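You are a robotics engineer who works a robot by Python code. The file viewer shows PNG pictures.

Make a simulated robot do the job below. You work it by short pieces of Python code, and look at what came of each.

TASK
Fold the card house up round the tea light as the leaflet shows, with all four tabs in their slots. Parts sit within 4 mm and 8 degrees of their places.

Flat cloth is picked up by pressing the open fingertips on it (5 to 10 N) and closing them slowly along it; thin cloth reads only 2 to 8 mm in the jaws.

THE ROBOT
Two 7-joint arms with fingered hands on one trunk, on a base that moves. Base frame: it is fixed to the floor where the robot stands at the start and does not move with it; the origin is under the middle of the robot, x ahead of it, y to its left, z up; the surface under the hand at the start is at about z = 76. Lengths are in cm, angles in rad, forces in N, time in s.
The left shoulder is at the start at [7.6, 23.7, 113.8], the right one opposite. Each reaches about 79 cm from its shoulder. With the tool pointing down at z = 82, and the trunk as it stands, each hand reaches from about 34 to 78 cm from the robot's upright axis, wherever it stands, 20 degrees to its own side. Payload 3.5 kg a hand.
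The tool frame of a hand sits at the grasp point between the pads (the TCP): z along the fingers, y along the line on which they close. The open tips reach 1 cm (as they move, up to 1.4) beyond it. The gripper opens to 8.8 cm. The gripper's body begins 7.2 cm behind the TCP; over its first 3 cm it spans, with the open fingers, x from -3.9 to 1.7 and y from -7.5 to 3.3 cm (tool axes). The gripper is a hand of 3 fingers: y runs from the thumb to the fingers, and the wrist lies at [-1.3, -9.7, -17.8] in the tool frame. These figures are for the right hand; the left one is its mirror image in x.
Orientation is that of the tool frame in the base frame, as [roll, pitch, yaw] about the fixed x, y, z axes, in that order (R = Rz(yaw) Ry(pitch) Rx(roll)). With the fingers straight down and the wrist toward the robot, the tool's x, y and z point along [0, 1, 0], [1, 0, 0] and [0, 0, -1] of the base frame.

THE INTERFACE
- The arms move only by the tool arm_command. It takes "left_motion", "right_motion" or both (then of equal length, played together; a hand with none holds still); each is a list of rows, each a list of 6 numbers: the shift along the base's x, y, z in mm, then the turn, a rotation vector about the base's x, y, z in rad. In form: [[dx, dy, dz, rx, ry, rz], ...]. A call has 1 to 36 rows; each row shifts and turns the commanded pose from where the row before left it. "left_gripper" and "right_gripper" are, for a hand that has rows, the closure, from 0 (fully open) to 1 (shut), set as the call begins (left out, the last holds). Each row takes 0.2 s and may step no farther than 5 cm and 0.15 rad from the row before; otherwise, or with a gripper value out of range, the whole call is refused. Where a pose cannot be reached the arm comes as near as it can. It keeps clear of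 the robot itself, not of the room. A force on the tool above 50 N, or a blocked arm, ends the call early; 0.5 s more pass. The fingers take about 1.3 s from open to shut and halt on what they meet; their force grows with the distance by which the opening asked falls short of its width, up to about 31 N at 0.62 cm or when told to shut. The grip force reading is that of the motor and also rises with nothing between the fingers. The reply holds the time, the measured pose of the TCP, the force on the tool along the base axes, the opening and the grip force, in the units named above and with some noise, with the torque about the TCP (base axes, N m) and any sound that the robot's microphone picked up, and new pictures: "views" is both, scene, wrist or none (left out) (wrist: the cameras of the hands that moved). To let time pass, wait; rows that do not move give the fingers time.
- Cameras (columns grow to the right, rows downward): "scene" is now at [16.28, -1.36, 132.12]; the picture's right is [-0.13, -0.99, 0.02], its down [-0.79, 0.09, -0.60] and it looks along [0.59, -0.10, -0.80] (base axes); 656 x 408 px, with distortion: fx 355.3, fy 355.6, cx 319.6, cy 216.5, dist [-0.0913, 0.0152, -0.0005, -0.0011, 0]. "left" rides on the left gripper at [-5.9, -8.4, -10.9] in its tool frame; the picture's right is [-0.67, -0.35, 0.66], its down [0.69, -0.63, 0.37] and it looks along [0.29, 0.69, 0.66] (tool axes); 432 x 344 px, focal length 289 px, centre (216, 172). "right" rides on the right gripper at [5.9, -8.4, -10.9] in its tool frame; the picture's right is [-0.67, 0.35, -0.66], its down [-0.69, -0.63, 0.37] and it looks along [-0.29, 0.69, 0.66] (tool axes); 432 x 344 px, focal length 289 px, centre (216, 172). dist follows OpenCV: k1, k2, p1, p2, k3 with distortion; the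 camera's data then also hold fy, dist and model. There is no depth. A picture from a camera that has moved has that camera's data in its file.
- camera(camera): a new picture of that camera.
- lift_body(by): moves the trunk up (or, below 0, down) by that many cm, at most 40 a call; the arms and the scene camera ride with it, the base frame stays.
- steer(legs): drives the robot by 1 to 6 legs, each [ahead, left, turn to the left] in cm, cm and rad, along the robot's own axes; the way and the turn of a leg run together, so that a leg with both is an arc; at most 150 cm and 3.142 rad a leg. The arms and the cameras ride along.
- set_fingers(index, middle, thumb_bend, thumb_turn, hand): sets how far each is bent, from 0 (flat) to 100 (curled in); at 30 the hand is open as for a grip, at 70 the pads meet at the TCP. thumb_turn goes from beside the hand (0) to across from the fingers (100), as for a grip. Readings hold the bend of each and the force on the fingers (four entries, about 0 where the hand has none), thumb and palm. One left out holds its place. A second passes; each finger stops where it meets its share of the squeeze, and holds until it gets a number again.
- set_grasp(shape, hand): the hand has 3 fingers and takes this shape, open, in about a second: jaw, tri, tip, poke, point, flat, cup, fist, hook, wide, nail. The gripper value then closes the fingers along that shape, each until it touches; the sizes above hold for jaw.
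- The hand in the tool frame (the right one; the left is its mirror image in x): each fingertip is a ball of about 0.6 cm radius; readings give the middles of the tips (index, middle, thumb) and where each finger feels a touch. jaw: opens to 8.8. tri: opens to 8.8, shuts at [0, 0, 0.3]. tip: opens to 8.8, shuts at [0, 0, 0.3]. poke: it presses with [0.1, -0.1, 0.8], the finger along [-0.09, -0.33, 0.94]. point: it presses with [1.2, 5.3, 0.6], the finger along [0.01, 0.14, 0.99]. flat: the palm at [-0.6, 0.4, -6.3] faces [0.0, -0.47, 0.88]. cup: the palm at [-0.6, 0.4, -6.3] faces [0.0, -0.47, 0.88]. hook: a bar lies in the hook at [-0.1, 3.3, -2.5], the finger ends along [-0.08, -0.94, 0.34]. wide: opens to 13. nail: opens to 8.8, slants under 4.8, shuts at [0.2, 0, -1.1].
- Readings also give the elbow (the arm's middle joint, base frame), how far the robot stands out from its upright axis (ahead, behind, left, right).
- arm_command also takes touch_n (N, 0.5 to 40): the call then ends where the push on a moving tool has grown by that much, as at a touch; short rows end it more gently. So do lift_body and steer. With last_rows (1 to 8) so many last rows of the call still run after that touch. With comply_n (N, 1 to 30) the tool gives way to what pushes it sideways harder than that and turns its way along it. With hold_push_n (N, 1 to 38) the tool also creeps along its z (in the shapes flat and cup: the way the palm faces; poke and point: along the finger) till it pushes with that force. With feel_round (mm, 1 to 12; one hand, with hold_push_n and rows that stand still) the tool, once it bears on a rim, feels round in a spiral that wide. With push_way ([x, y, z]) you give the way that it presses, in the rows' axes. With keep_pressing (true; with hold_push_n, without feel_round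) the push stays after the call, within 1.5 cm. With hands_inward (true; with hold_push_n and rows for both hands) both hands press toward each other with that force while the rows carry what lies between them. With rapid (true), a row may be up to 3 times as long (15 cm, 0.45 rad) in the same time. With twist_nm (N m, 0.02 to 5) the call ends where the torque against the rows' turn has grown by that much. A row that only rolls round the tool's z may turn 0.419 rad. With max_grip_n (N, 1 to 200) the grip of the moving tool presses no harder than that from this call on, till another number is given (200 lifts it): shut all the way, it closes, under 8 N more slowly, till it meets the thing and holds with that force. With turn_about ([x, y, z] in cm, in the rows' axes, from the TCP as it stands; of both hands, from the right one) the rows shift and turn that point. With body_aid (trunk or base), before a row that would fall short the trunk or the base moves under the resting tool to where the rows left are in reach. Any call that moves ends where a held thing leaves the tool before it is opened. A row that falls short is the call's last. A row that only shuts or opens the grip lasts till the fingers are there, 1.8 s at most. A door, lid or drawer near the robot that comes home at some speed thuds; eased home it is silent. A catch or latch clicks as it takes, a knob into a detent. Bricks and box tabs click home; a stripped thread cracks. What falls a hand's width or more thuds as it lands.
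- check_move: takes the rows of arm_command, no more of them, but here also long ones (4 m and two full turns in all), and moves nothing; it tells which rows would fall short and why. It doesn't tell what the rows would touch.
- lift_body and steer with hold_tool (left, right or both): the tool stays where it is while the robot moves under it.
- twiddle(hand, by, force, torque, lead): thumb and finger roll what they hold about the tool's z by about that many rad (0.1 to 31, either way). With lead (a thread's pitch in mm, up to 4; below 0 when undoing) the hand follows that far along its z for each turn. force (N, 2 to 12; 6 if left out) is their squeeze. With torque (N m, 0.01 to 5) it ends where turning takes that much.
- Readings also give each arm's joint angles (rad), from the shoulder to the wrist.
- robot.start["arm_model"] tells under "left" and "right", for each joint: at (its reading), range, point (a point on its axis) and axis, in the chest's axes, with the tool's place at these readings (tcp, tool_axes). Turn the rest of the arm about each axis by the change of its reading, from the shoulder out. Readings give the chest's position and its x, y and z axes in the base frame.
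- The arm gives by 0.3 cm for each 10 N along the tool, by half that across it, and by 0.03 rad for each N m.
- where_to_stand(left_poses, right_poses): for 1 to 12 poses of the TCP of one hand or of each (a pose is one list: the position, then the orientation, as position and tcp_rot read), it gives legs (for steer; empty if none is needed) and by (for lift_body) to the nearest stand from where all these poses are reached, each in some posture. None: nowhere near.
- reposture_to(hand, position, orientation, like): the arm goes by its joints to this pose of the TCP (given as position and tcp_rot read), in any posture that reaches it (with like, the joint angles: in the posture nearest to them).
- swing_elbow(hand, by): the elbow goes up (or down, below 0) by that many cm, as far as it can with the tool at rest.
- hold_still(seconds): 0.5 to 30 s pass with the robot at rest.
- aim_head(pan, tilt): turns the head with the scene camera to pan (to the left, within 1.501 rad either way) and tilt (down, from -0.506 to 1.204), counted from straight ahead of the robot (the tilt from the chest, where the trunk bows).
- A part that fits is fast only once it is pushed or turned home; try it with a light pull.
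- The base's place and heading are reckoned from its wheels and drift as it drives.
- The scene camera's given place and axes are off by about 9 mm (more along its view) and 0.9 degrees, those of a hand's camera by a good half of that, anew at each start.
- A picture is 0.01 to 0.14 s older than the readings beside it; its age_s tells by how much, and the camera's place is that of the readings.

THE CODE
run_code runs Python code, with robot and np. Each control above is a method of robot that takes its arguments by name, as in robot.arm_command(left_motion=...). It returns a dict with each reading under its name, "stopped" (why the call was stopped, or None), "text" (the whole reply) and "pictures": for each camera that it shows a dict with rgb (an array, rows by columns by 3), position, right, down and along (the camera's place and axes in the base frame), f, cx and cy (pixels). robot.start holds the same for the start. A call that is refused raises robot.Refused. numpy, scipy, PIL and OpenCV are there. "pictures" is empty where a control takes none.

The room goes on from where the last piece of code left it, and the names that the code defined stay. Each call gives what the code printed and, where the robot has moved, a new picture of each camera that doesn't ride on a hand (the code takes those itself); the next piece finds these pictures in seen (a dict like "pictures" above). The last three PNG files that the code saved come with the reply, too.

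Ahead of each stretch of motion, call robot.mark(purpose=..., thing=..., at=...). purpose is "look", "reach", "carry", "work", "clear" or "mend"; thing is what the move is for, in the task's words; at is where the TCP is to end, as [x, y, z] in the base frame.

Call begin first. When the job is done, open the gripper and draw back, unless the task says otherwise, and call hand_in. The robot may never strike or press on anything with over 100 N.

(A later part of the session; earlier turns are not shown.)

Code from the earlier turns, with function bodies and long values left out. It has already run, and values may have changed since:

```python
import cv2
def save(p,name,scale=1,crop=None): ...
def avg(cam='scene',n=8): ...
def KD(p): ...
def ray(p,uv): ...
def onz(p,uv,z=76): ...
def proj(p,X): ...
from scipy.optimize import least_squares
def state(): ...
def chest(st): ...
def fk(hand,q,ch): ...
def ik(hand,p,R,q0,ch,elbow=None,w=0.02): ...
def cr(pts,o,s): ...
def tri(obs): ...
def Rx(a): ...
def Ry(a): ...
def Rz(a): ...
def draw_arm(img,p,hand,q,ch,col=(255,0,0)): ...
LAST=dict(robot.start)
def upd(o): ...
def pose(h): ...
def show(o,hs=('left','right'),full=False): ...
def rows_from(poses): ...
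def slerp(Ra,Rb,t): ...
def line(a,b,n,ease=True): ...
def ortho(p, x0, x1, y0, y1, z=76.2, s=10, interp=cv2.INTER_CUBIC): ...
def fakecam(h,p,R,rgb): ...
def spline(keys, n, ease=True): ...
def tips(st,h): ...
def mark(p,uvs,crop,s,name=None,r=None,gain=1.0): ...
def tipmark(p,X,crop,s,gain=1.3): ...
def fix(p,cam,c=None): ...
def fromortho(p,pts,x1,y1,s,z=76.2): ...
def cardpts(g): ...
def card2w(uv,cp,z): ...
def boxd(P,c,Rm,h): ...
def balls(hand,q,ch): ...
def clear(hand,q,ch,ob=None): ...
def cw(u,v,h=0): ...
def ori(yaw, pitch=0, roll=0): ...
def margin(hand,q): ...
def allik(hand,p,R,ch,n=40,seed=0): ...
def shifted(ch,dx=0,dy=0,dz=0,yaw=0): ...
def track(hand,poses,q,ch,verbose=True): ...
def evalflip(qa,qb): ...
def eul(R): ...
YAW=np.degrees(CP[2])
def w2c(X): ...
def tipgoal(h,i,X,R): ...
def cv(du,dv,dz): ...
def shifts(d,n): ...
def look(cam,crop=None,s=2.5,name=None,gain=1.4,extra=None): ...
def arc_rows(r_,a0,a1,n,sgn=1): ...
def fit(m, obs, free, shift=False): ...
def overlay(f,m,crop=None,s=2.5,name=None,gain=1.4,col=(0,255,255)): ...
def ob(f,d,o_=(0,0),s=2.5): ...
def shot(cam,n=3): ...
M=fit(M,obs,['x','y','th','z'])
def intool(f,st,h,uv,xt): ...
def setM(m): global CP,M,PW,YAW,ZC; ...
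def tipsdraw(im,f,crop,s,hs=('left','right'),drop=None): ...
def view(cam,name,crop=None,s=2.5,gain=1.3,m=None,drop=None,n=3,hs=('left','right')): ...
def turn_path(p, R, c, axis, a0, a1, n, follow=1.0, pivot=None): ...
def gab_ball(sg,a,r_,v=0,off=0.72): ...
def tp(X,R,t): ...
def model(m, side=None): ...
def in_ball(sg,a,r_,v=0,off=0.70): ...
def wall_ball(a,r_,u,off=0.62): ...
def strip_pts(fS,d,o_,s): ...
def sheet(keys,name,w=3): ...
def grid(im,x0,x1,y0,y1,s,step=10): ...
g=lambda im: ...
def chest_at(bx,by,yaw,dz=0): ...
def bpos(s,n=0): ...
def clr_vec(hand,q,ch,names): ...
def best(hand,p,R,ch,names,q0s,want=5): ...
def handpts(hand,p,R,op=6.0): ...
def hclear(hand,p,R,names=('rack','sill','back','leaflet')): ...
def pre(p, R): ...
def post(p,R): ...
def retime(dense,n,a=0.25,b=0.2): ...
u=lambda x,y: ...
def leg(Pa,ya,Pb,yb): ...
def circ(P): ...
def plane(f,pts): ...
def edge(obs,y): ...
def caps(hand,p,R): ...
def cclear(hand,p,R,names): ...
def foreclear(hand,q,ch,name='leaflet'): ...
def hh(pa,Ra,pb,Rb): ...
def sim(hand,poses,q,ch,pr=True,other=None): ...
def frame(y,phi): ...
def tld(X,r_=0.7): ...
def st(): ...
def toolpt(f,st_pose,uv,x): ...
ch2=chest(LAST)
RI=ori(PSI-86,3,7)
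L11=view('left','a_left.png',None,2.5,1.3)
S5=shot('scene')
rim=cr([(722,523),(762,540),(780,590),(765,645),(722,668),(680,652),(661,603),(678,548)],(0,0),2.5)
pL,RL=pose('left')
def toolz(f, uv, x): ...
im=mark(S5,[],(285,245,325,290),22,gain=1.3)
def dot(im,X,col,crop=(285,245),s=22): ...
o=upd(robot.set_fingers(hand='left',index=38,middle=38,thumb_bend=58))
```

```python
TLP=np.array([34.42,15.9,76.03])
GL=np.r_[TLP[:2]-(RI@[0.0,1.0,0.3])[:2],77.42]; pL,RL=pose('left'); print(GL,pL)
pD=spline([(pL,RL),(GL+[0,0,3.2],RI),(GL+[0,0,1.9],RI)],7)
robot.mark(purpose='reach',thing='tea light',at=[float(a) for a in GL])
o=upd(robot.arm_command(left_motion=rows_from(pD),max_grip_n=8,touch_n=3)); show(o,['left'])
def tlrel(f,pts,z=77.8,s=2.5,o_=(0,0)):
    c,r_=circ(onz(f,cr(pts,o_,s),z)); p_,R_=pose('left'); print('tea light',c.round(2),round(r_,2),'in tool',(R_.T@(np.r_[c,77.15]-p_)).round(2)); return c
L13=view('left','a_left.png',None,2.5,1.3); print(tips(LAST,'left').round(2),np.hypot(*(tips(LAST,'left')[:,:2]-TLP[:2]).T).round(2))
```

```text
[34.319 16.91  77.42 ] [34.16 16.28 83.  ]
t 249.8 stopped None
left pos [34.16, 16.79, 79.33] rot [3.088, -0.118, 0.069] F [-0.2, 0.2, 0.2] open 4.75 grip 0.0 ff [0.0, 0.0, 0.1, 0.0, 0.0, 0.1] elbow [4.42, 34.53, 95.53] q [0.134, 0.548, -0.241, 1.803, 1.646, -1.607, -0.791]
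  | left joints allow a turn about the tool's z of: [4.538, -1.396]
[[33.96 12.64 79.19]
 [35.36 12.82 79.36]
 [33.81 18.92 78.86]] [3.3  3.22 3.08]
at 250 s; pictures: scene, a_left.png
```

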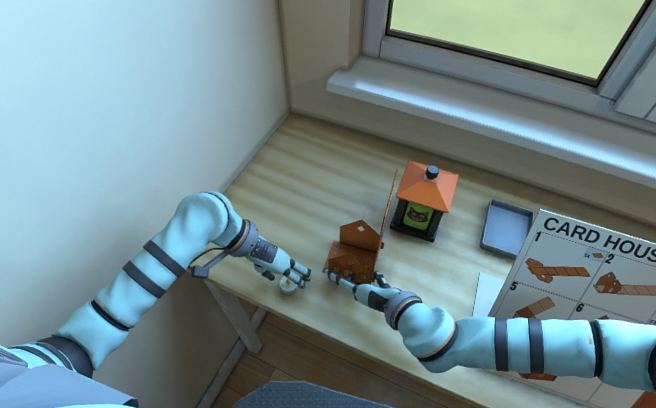

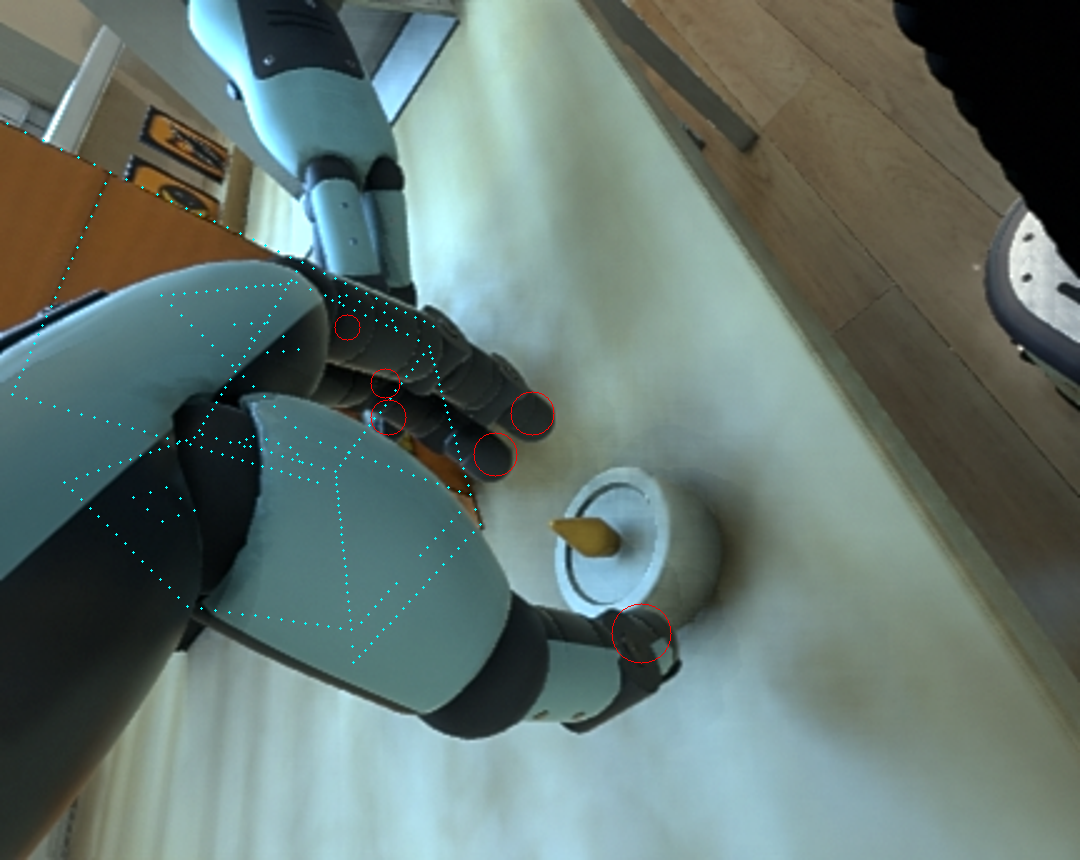

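```python
c=tlrel(L13,[(630,467),(657,480),(669,520),(660,575),(585,614),(563,595),(555,555),(570,503),(595,477)])
GL=np.r_[c-(RI@[0.0,1.1,0.3])[:2],77.42]; pL,RL=pose('left'); print(GL-pL)
if np.linalg.norm((GL-pL)[:2])<0.6:
    o=upd(robot.arm_command(left_motion=rows_from(line((pL,RL),(GL,RL),6)),touch_n=2.5)); show(o,['left']); print(tips(LAST,'left').round(2))
    L14=view('left','a.png',None,2.5,1.3)
    if o['stopped'] is None:
        o=upd(robot.set_fingers(hand='left',thumb_bend=90)); show(o,['left']); print(LAST['left_fingertips'],o.get('left_touch'),tips(LAST,'left').round(2))
        L15=view('left','a_left.png',None,2.5,1.3)
```

```text
tea light [34.32 15.96] 1.74 in tool [-0.16  0.72  2.22]
[ 0.051  0.276 -1.91 ]
t 251.3 stopped None
left pos [34.26, 17.09, 77.41] rot [3.088, -0.118, 0.069] F [0.1, 0.0, -0.6] open 4.75 grip 0.1 ff [0.0, 0.0, 0.0, 0.0, 0.0, 0.0] elbow [4.73, 33.99, 94.9] q [0.127, 0.525, -0.241, 1.74, 1.623, -1.578, -0.862]
  | left joints allow a turn about the tool's z of: [4.538, -1.396]
[[34.06 12.94 77.27]
 [35.46 13.12 77.44]
 [33.91 19.22 76.94]]
t 252.6 stopped None
left pos [34.27, 17.1, 77.43] rot [3.09, -0.12, 0.068] F [-0.4, 0.2, -0.3] open 2.71 grip 4.8 ff [2.7, 1.9, 0.1, 0.0, 4.6, 0.0] elbow [4.37, 33.94, 95.21] q [0.127, 0.525, -0.241, 1.742, 1.623, -1.578, -0.862]
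[[-0.58, 4.44, 0.3], [1.0, 4.29, 0.34], [-0.5, 0.25, -0.48]] [[-0.41, 4.0, 0.08], [0.74, 3.93, 0.2], [-0.38, 0.68, -0.36]] [[34.01 12.62 77.29]
 [35.57 12.88 77.43]
 [33.73 16.84 77.86]]
at 253 s; pictures: scene, a.png, a_left.png
```

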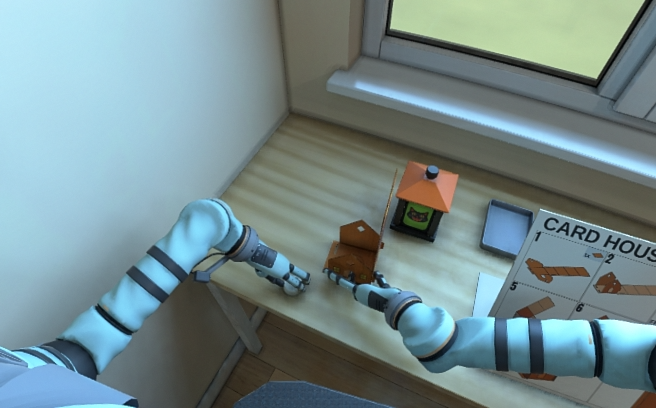

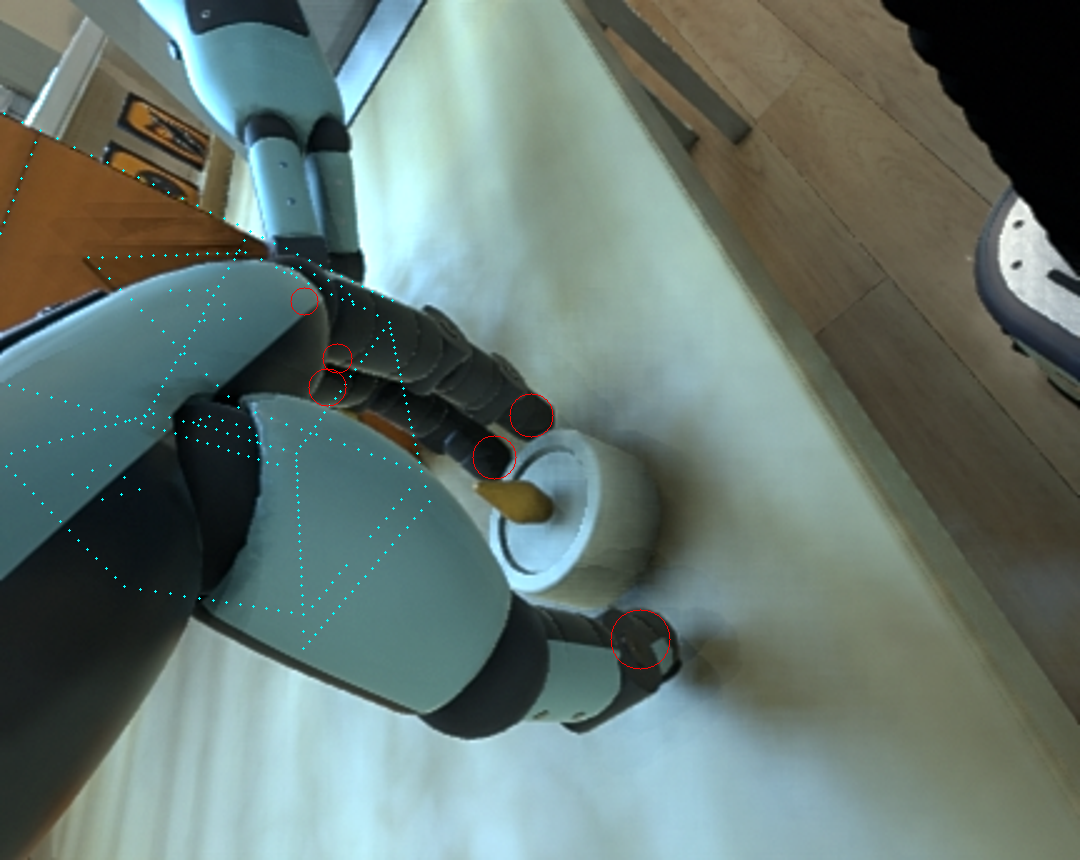

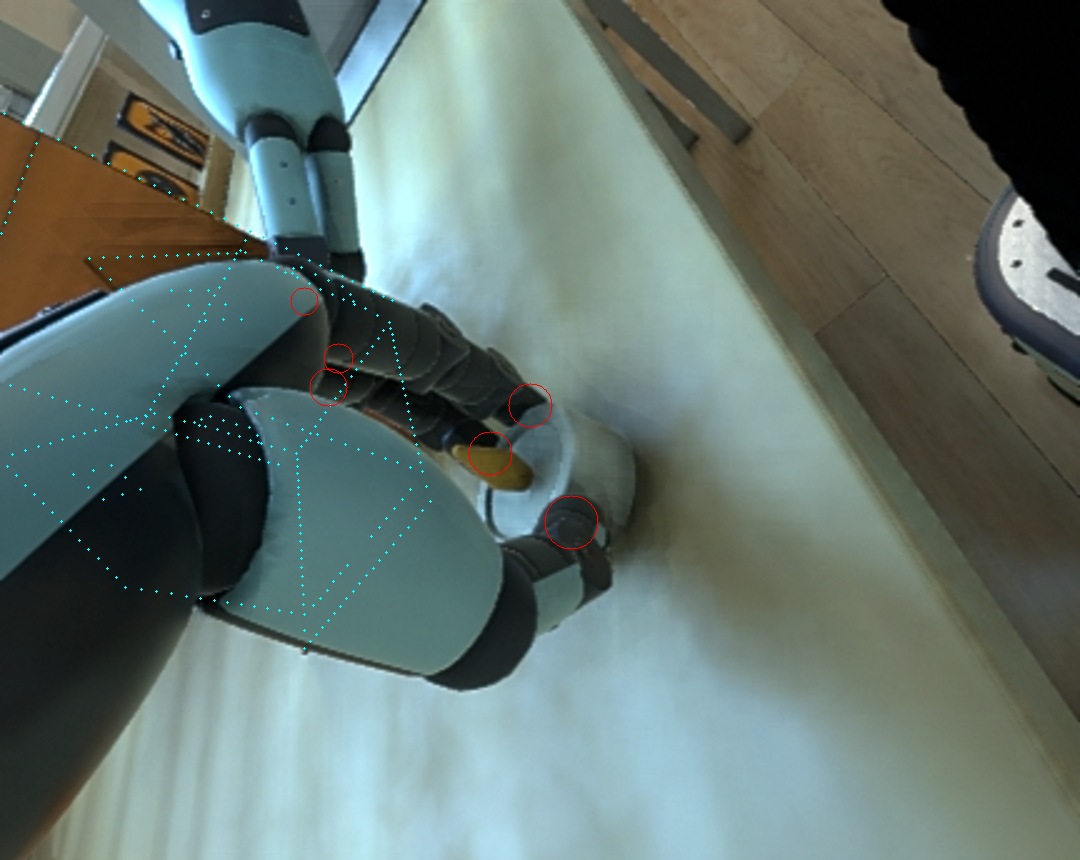

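```python
R19=shot('right'); L15=shot('left')
mark(L15,[],(170,145,270,245),10,'a.png',gain=1.5); mark(L14,[],(180,160,280,260),10,'b.png',gain=1.5); mark(R19,[],(200,0,380,120),6,'c.png',gain=1.3);
```

```text
at 253 s; pictures: a.png, b.png, c.png
```

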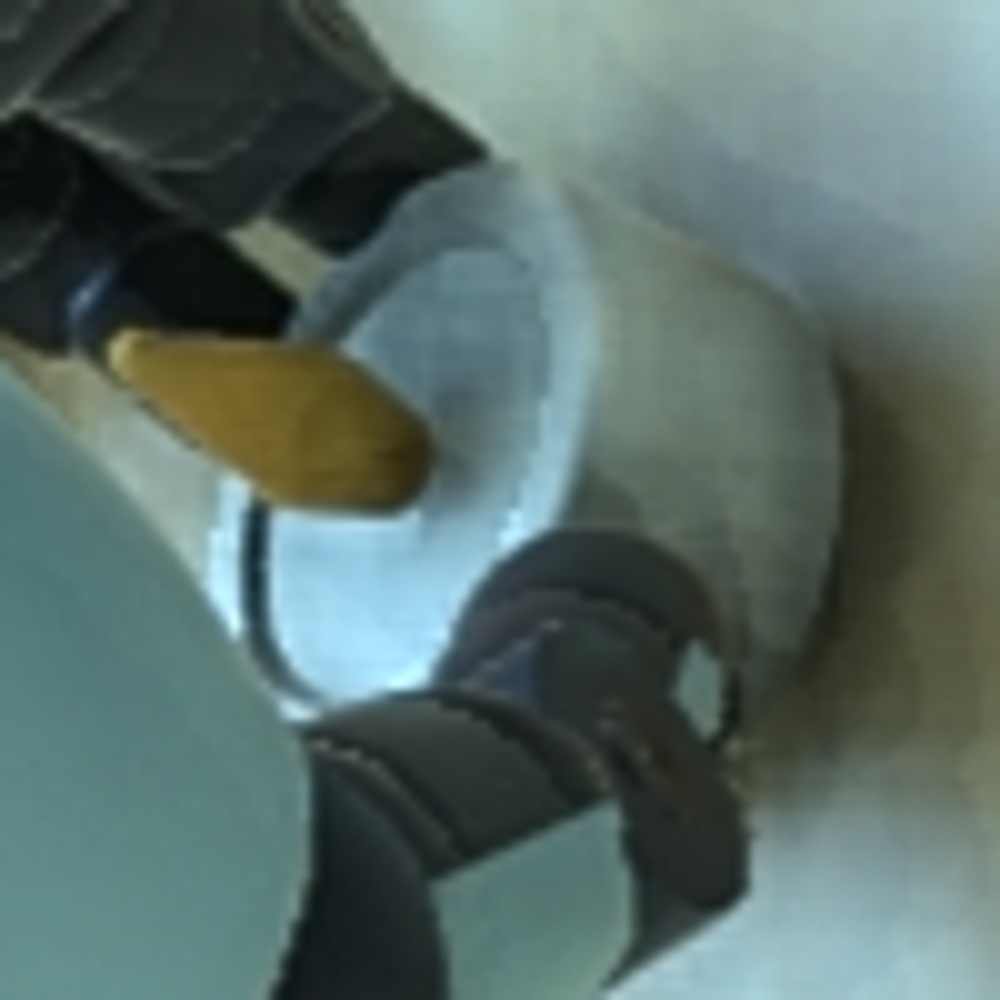

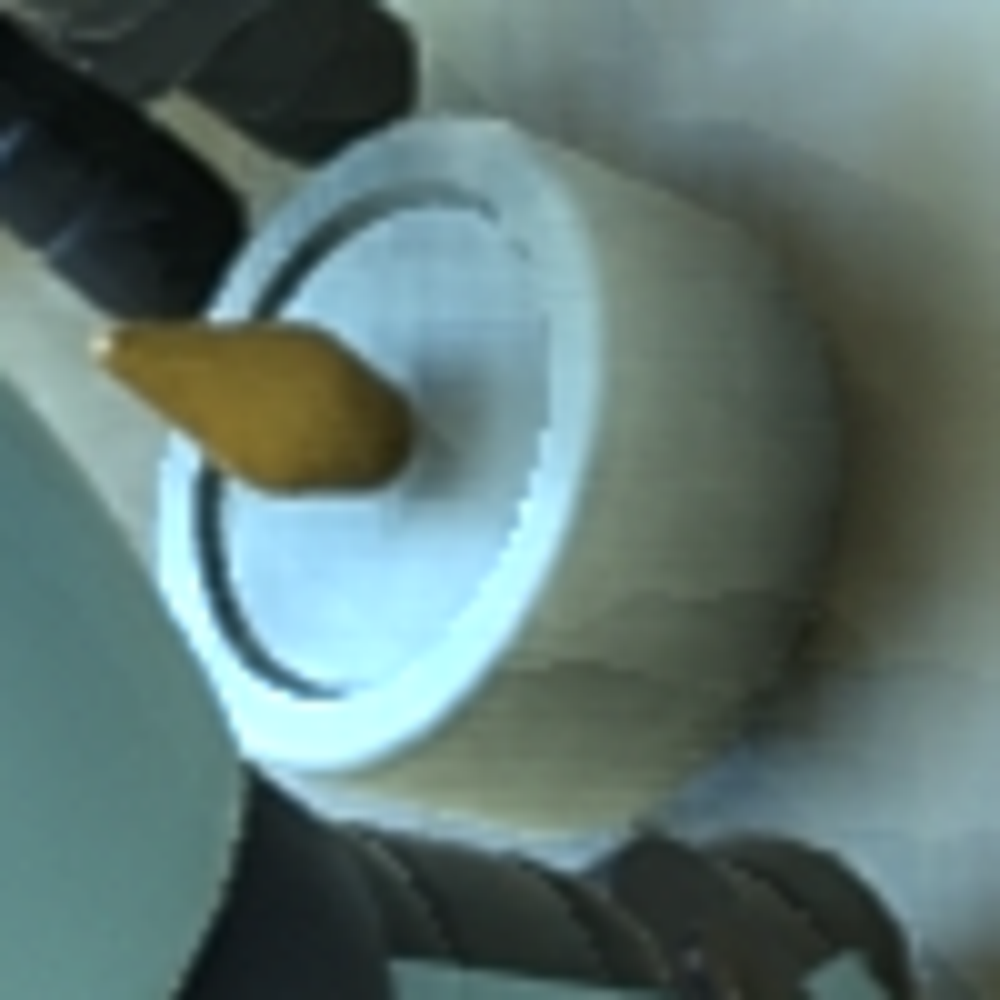

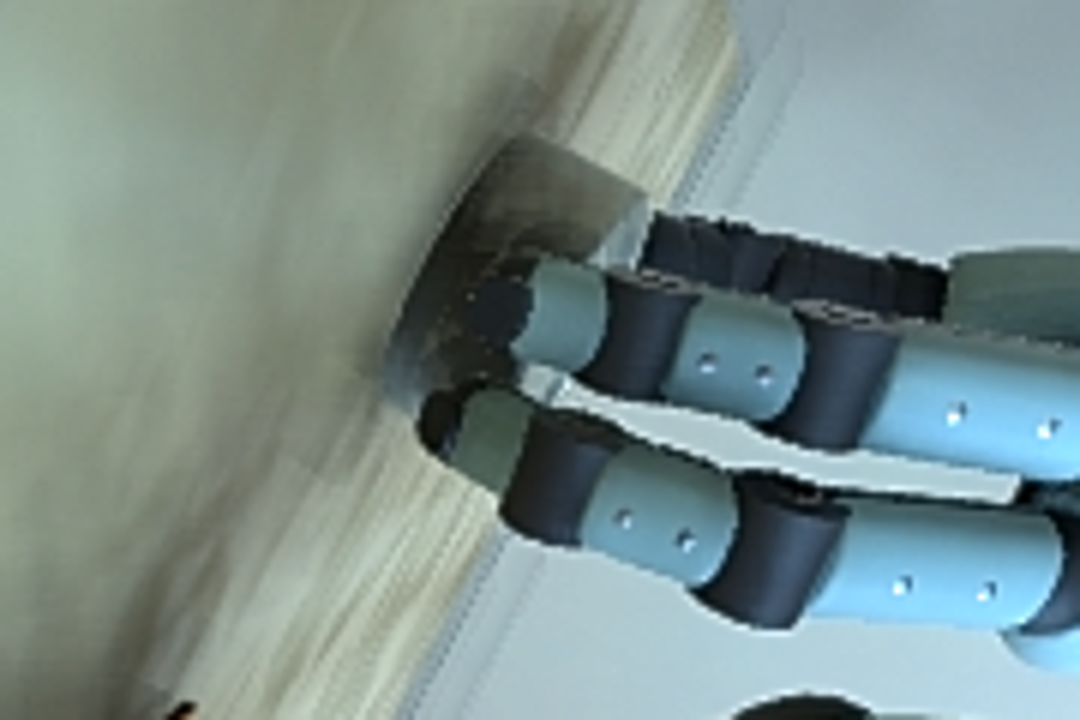

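```python
def ring(c,ax,r_,n=180):
    ax=ax/np.linalg.norm(ax); a=np.cross(ax,[1,0,0]); a/=np.linalg.norm(a); b=np.cross(ax,a); t=np.linspace(0,2*np.pi,n)
    return c+r_*(np.outer(np.cos(t),a)+np.outer(np.sin(t),b))
def dcurve(U,pt):
    A=U[:-1];D=np.diff(U,axis=0); t=np.clip(((pt-A)*D).sum(1)/(D*D).sum(1),0,1); return np.linalg.norm(A+D*t[:,None]-pt,axis=1).min()
def fitTL(f,rim,tip,bot,x0,free,par):
    def g(v):
        d=dict(par); d.update(zip(free,v)); ax=np.array([d['a'],d['b'],1.]); ax/=np.linalg.norm(ax); c=np.array([d['x'],d['y'],d['z']])
        U=proj(f,ring(c+ax*d['h'],ax,d['r'])); Ub=proj(f,ring(c,ax,d['rb']))
        return np.r_[[dcurve(U,p) for p in rim],proj(f,c+ax*d['ft'])[0]-tip,[dcurve(Ub,p) for p in bot],1e-2*(v-x0)]
    s_=least_squares(g,x0); d=dict(par); d.update(zip(free,s_.x)); print({k:round(float(d[k]),3) for k in free},np.abs(s_.fun).max().round(2)); return d
par=dict(x=34.32,y=15.96,z=76.03,a=0,b=0,h=1.75,r=1.78,rb=1.78,ft=3.6)
o14=(180,160); o15=(170,145)
d0=fitTL(L14,cr([(460,118),(560,175),(603,330),(585,490),(520,620),(430,730),(310,773),(160,520),(215,305),(330,160)],o14,10),cr([(103,345)],o14,10)[0],cr([(780,260),(840,440),(810,620),(720,765),(560,832)],o14,10),np.array([34.32,15.96,1.75,1.78,1.78,3.6]),['x','y','h','r','rb','ft'],par)
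d1=fitTL(L15,cr([(500,160),(570,205),(600,320),(580,470),(208,560),(235,470),(300,305),(390,205),(290,712)],o15,10),cr([(120,352)],o15,10)[0],cr([(800,300),(840,400),(835,530),(800,650)],o15,10),np.array([34.4,14.9,76.1,0,0]),['x','y','z','a','b'],d0)
pL,RL=pose('left'); TLt=RL.T@(np.array([d1['x'],d1['y'],d1['z']])-pL); TLa=RL.T@np.array([d1['a'],d1['b'],1]); print(TLt,TLa)
mark(R19,[],(70,60,290,344),3.6,'a.png',gain=1.5); S6=shot('scene'); mark(S6,[],(300,160,410,300),7,'b.png',gain=1.4); mark(L11,[],(170,150,260,260),9,'c.png',gain=1.5);
```

```text
{'x': 34.373, 'y': 15.866, 'h': 1.751, 'r': 1.758, 'rb': 1.776, 'ft': 3.468} 0.53
{'x': 34.529, 'y': 14.664, 'z': 75.909, 'a': 0.049, 'b': -0.059} 2.42
[-0.089  2.367  1.646] [ 0.164  0.113 -0.983]
at 253 s; pictures: a.png, b.png, c.png
```

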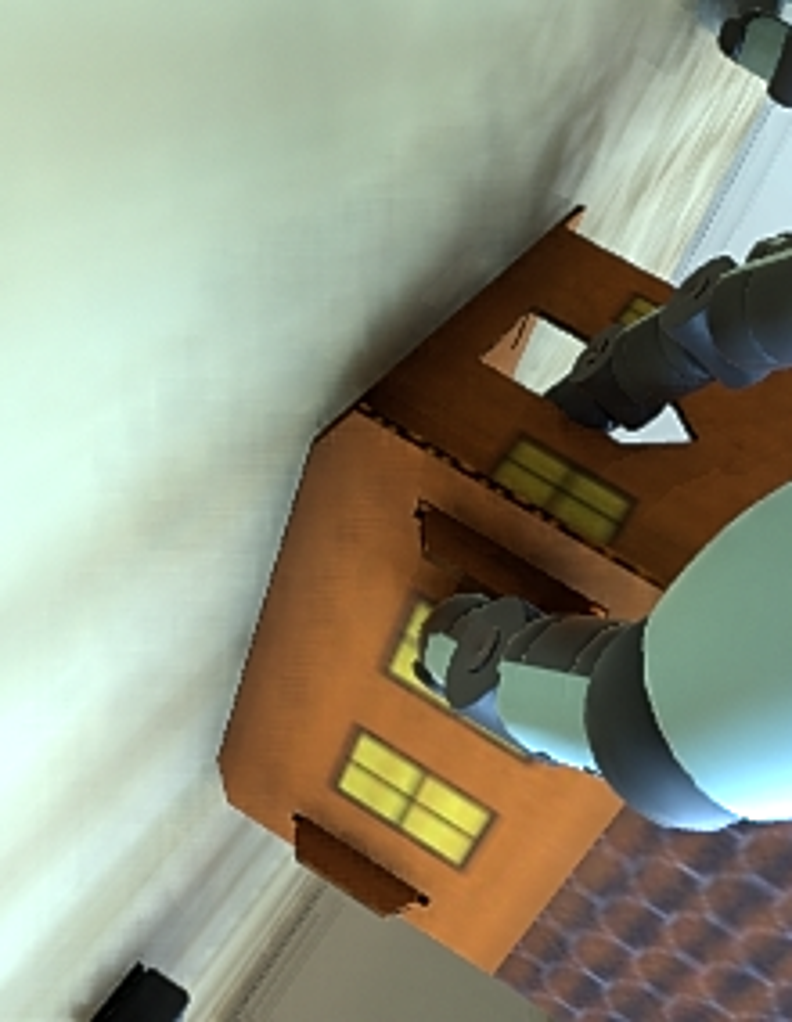

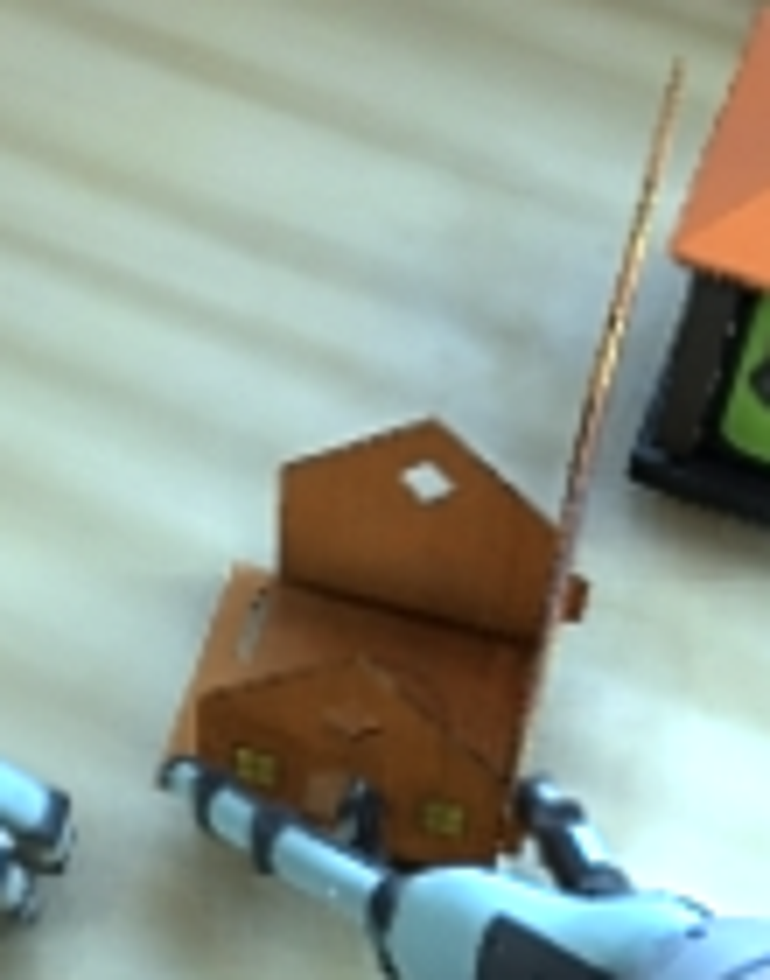

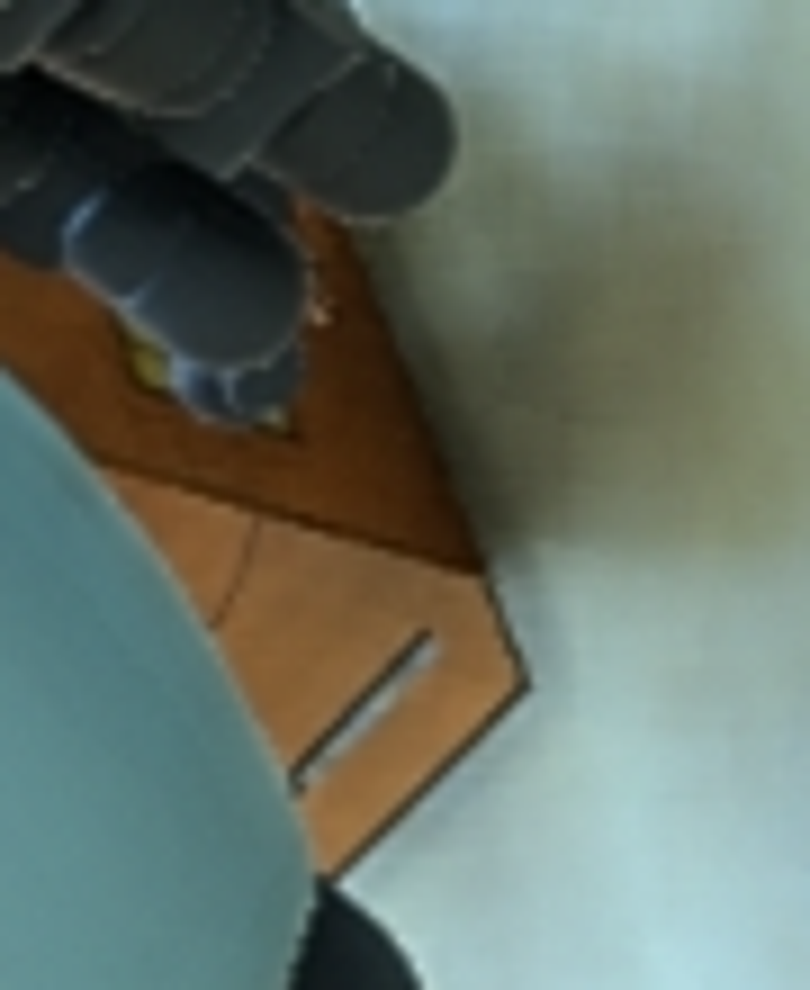

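```python
obsR=ob(R19,{'fln':(583,211),'Sn0':(416,511),'Sn1':(607,614),'Sf0':(296,818),'Sf1':(427,902),'fT2':(295,857),'fT3':(385,917),'nT2':(424,560),'c1f':(493,973)},(70,60),3.6)
obsS=ob(S6,{'ft':(434,418),'feL':(281,468),'flf':(235,566),'nt':(359,658),'neL':(197,696),'fD0':(427,506),'fD2':(427,460),'Ff1':(263,588),'Ff0':(243,660),'hfL':(279,582)},(300,160),7)
obsL=ob(L11,{'fln':(528,683),'Fn1':(434,641),'Fn0':(296,785),'hnL':(484,572)},(170,150),9)
mS=fit(dict(M,side={'n':-1,0:-1}),obsS,['x','y','th','gf','gn']); mR=fit(dict(M,side={'n':-1,0:-1}),obsR,['x','y','z','th','rx','ry','a0']); mL=fit(M,obsL,['x','y'])
m=fit(dict(M,side={'n':-1,0:-1}),obsR+obsS+obsL,['x','y','z','th','gf','gn','a0','rx','ry'])
print('circle pts',w2c(onz(L11,cr([(259,520),(243,580),(216,628)],(170,150),9),76.25)).round(2),w2c(onz(S6,cr([(395,672),(425,700),(447,745)],(300,160),7),76.25)).round(2))
```

```text
{'x': 43.41, 'y': 5.0, 'th': 1.18, 'gf': 90.03, 'gn': 90.95} res [ 0.2 -0.   0.   0.  -0.  -0.4 -0.1 -0.2  0.1  0.2 -0.4 -0.3  0.4  0.4  0.3  0.9 -0.2 -0.  -0.4 -0.7]
{'x': 43.54, 'y': 5.16, 'z': 76.17, 'th': 1.19, 'rx': 0.0, 'ry': 0.15, 'a0': 90.87} res [-0.7  0.1  0.4 -0.3 -0.9  1.7 -0.1 -1.4  1.1 -0.5  0.4  1.  -2.1  0.2  0.5 -1.2  1.3  0.3]
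{'x': 43.63, 'y': 5.05} res [-0.3  0.1  0.6 -0.5  0.3 -0.6 -0.5  0.9]
{'x': 43.59, 'y': 5.12, 'z': 76.21, 'th': 0.77, 'gf': 91.72, 'gn': 90.18, 'a0': 92.04, 'rx': 0.39, 'ry': 0.15} res [-0.3  1.6  0.5 -0.2 -0.6  1.3 -0.4 -0.7  1.1 -0.3 -0.   0.9 -1.9 -0.5  0.3 -1.   1.3  0.3 -0.   0.4 -0.1 -0.2 -0.1 -1.3 -0.4 -0.6 -0.2 -0.6 -0.6 -0.3  0.2
  0.6  0.2  0.  -0.4 -1.1 -0.5 -1.7  0.4 -0.6  1.2 -0.9  1.  -0.7  0.1  0.3]
circle pts [[-1.2   1.32  0.02]
 [-0.71  1.79  0.02]
 [-0.11  2.    0.02]] [[ 1.68 -0.05  0.02]
 [ 1.05 -1.16  0.02]
 [-0.2  -2.19  0.02]]
at 253 s; pictures: none, as the robot has not moved
```

```python
setM(dict(m,x=43.62,y=5.06,z=76.22,th=1.1,gf=90,gn=90,a0=90.5,rx=0,ry=0,side={'n':-1}))
TLt=np.array([-0.13,2.29,1.48]); pL,RL=pose('left'); qL=np.array(LAST['left_joint angles'])
RI2=ori(YAW-90,6,9)
b0=pL+RL@TLt; print(b0, RI2@TLa)
kk=[(b0,RL),(b0+[0.3,0.5,0.9],slerp(RL,RI2,0.3)),(np.array([39.0,16.3,77.2]),RI2),(cw(-0.3,9.0,0.85),RI2),(cw(0,6.0,0.75),RI2),(cw(0,2.2,0.6),RI2)]
pT=retime(spline(kk,500,ease=False),26,a=0.25,b=0.4); pH=[tp(X,R_,TLt) for X,R_ in pT]; rowsH=rows_from(pH)
print(np.linalg.norm(np.array(rowsH)[:,:3],axis=1).round(0))
pR,RR_=pose('right'); Tr=pR+np.array([[-0.9,8.9,-1.65],[-0.9,7.2,-3],[-0.9,5.5,-4.5]])@RR_.T
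for p_,R_ in pH[::3]+[tp(cw(0,0,0),RI2,TLt)]:
    P=p_+np.array([[-0.55,4.4,0.3],[1,4.3,0.3],[0.9,5.2,-3],[-0.5,4.2,-3],[-2,2.3,-7],[3.9,1,-7.2],[-2,-2,-5]])@R_.T
    print(p_.round(1),'to right middle',(np.linalg.norm(P[:,None]-Tr[None],axis=2).min()-1.4).round(1),hh(pR,RR_,p_,R_),w2c(P[[2,3,4,5,6]]).round(1).tolist())
_,res=sim('left',pH[::5],qL,ch2,False); print(res)
c=robot.check_move(left_motion=rowsH); print(c['text'])
```

```text
[34.464 14.744 76.064] [ 0.008 -0.009  1.003]
[ 2.  3.  4.  3.  4.  7.  9.  9.  9.  8.  9. 10. 10.  9.  7.  7.  9. 10.  9.  8.  7.  6.  5.  4.  4.  3.]
[34.3 17.1 77.4] to right middle 2.8 (11.4, 'knuck', 'knuck') [[-8.4, 7.2, 4.6], [-9.8, 8.1, 4.3], [-11.9, 10.1, 8.0], [-6.1, 11.7, 8.9], [-11.8, 14.3, 5.8]]
[34.5 17.5 78.2] to right middle 3.2 (12.0, 'knuck', 'knuck') [[-8.2, 7.6, 5.4], [-9.7, 8.6, 5.1], [-11.7, 10.7, 8.8], [-5.9, 12.2, 9.6], [-11.6, 14.8, 6.5]]
[35.7 18.2 78.4] to right middle 3.4 (12.8, 'knuck', 'knuck') [[-7.2, 8.3, 5.7], [-8.6, 9.3, 5.4], [-10.6, 11.5, 9.0], [-4.8, 12.9, 9.9], [-10.4, 15.6, 6.7]]
[38.3 18.7 78.4] to right middle 3.8 (13.8, 'knuck', 'knuck') [[-4.7, 8.9, 5.8], [-6.1, 9.9, 5.5], [-8.2, 12.2, 9.0], [-2.4, 13.5, 10.0], [-7.8, 16.2, 6.6]]
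[40.9 18.2 78.4] to right middle 4.2 (14.1, 'knuck', 'knuck') [[-2.2, 8.4, 5.8], [-3.5, 9.3, 5.5], [-5.6, 11.7, 9.0], [0.2, 13.0, 10.0], [-5.2, 15.7, 6.6]]
[43.  16.6 78.3] to right middle 4.2 (13.4, 'knuck', 'knuck') [[-0.1, 6.7, 5.7], [-1.4, 7.7, 5.4], [-3.5, 10.0, 8.9], [2.3, 11.3, 9.9], [-3.1, 14.1, 6.5]]
[43.4 14.1 78.2] to right middle 3.3 (11.5, 'knuck', 'knuck') [[0.3, 4.2, 5.6], [-1.1, 5.2, 5.3], [-3.2, 7.5, 8.8], [2.6, 8.8, 9.8], [-2.8, 11.6, 6.4]]
[43.4 11.8 78.1] to right middle 3.4 (9.7, 'knuck', 'knuck') [[0.3, 1.9, 5.5], [-1.1, 2.9, 5.2], [-3.2, 5.2, 8.7], [2.7, 6.5, 9.7], [-2.8, 9.3, 6.3]]
[43.5 10.3 78.1] to right middle 3.7 (8.6, 'knuck', 'knuck') [[0.3, 0.4, 5.5], [-1.1, 1.4, 5.2], [-3.2, 3.7, 8.7], [2.7, 5.0, 9.6], [-2.8, 7.8, 6.3]]
[43.5  7.5 77.5] to right middle 1.9 (6.7, 'knuck', 'knuck') [[0.3, -2.4, 4.9], [-1.1, -1.4, 4.5], [-3.2, 0.9, 8.0], [2.7, 2.2, 9.0], [-2.8, 4.9, 5.6]]
(np.float64(0.0), np.float64(0.75), np.float64(36.3), np.float64(4.7))
every row is in reach
left fingertips at the last pose, as now bent (base frame): [[43.1, 5.3, 78.1], [44.5, 5.4, 78.4], [42.9, 9.5, 78.5]]
at 253 s; pictures: scene
```

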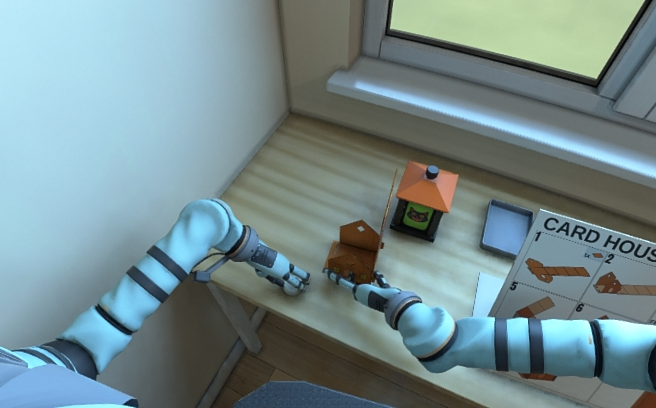

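```python
robot.mark(purpose='carry',thing='tea light',at=[43.5,7.5,77.5])
o=upd(robot.arm_command(left_motion=rowsH)); show(o); print(LAST['left_fingertips'],o.get('left_touch'))
def tlview(cam,name,crop,s,gain=1.5,c=None):
    f=shot(cam); im=overlay(f,M,crop,s,gain=gain); p_,R_=pose('left')
    c_=p_+R_@TLt if c is None else c; ax=R_@TLa if c is None else np.array([0,0,1.])
    for X,col in ((ring(cw(0,0,0),np.array([0,0,1.]),1.95,50),(255,255,0)),(ring(c_,ax,1.78,50),(255,0,255)),(ring(c_+ax*1.75,ax,1.76,50),(255,0,255))):
        for uu in (proj(f,X)-crop[:2]+.5)*s-.5:
            if np.abs(uu).max()<4000: cv2.circle(im,(int(uu[0]),int(uu[1])),1,col,-1)
    save(im,name); return f
L16=tlview('left','a_left.png',(60,40,330,300),4); S7=tlview('scene','b.png',(280,160,410,300),7); R20=tlview('right','a_right.png',(70,60,320,344),3.6)
p_,R_=pose('left'); print(w2c(p_+R_@TLt))
```

```text
t 258.3 stopped None
left pos [43.61, 9.68, 78.2] rot [3.036, -0.162, 0.021] F [-0.2, -0.7, -1.2] open 2.63 grip 9.4 ff [4.8, 4.6, 0.0, 0.0, 8.8, 0.1] elbow [13.92, 28.39, 95.88] q [0.426, 0.356, -0.319, 1.41, 1.578, -1.522, -0.948]
right pos [40.78, 0.39, 79.7] rot [-2.906, 1.072, -2.736] F [0.1, 0.1, 0.6] open 2.86 grip 2.8 ff [2.7, 0.1, 0.0, 0.1, 2.8, 0.0] elbow [27.58, -36.57, 104.04] q [0.909, 0.525, -1.669, 1.717, -0.326, -0.834, 0.569]
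  | left joints allow a turn about the tool's z of: [4.538, -1.396]
[[-0.54, 4.48, 0.34], [0.81, 4.44, 0.29], [-0.49, 0.44, -0.58]] [[-0.37, 4.05, 0.0], [0.82, 4.03, 0.32], [-0.33, 0.73, -0.32]]
[[0.153 2.186 0.745]]
at 258 s; pictures: scene, a_left.png, b.png, a_right.png
```

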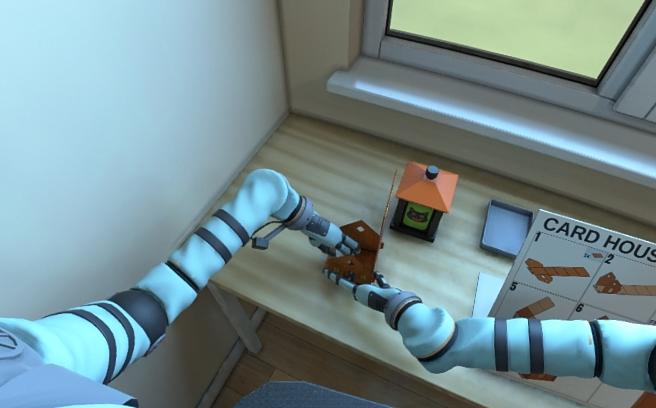

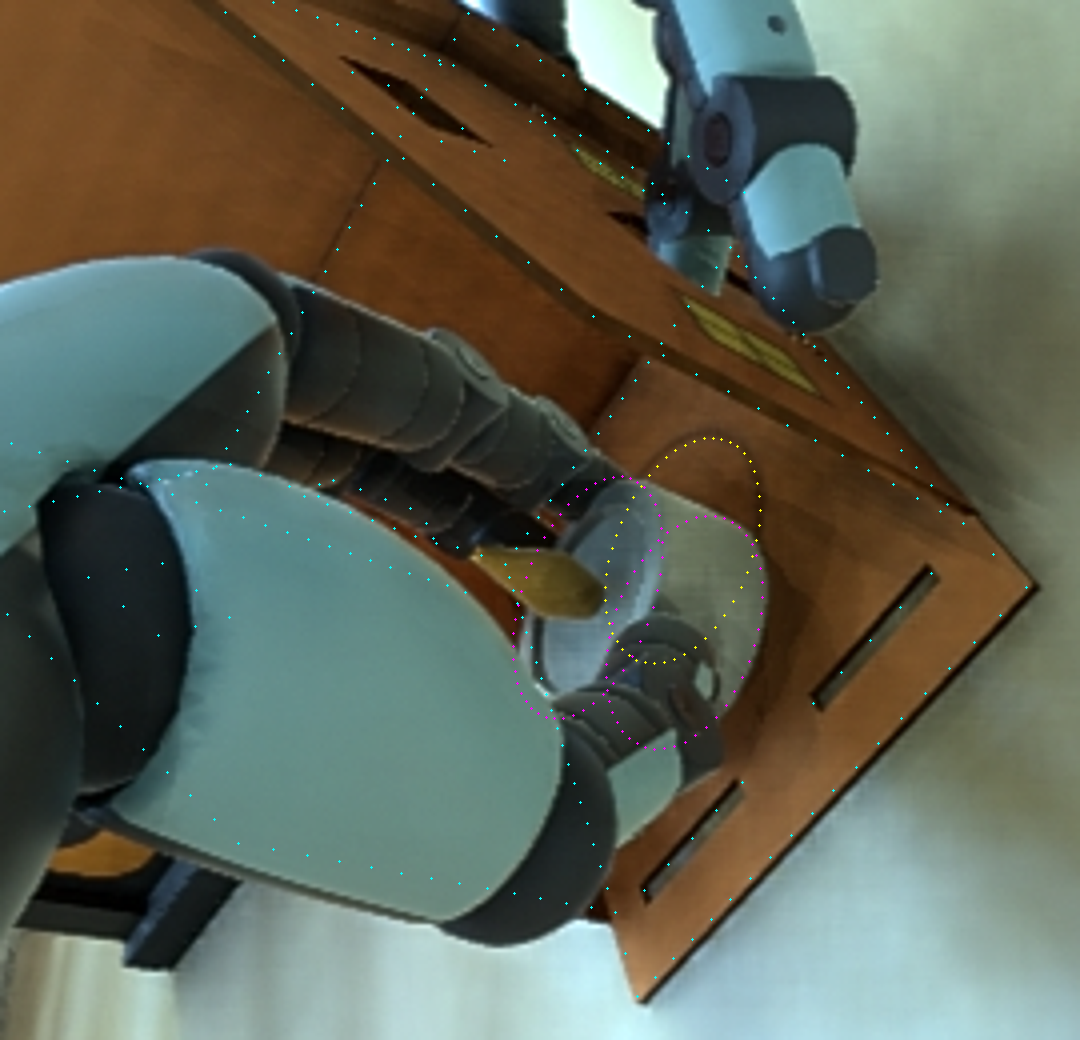

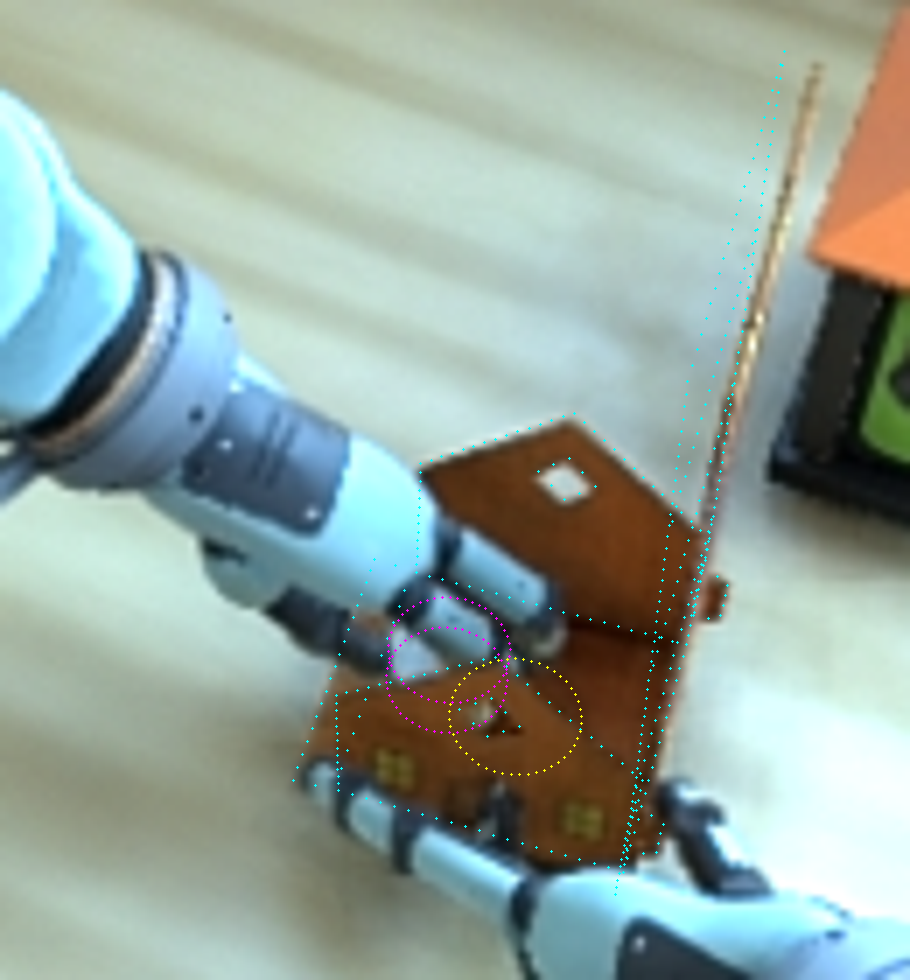

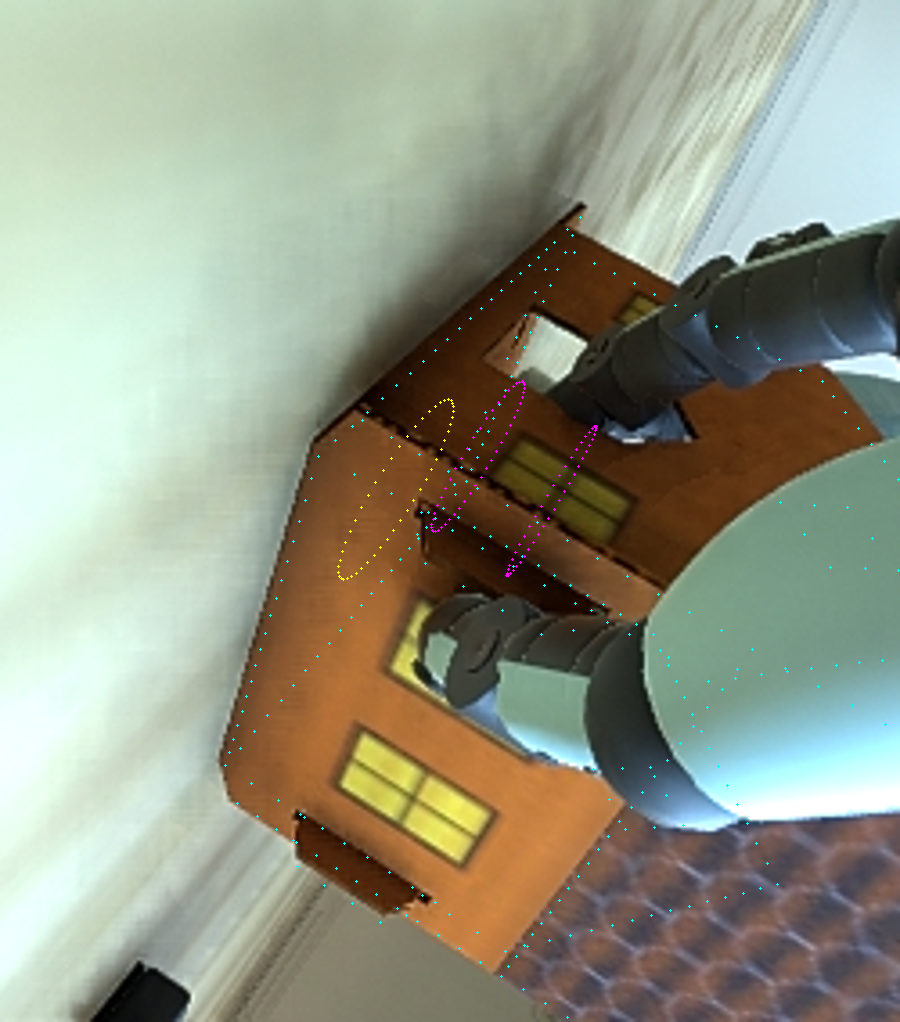

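```python
o16=(60,40)
obsL=ob(L16,{'fln':(1037,586),'flf':(640,999),'Fn1':(934,571),'Fn0':(817,703),'Ff0':(741,787),'Ff1':(644,896),'hnL':(972,521),'neL':(590,312),'nD0':(492,146),'nD2':(341,57)},o16,4)
m=fit(M,obsL,['x','y','z','th']); m=fit(M,obsL,['x','y','th'])
mark(L16,[],(170,145,270,245),10,'a.png',gain=2.0)
im=mark(L16,[],(190,130,290,230),10,'b.png',gain=2.6)
```

```text
{'x': 43.47, 'y': 5.3, 'z': 76.44, 'th': 1.06} res [-0.6  0.1 -1.2  1.3  0.6  0.1 -0.4  0.5  0.4 -0.4 -0.3 -0.2 -0.6 -0.1 -0.1 -1.5  1.7  0.6  0.5 -0. ]
{'x': 43.59, 'y': 5.1, 'th': 1.43} res [-1.6 -0.4  0.2 -0.4  0.1 -0.1 -0.1 -0.2  1.1 -1.3  0.9 -1.3 -1.3 -0.1  1.7  0.   3.3  3.1  3.2  3.3]
at 258 s; pictures: a.png, b.png
```

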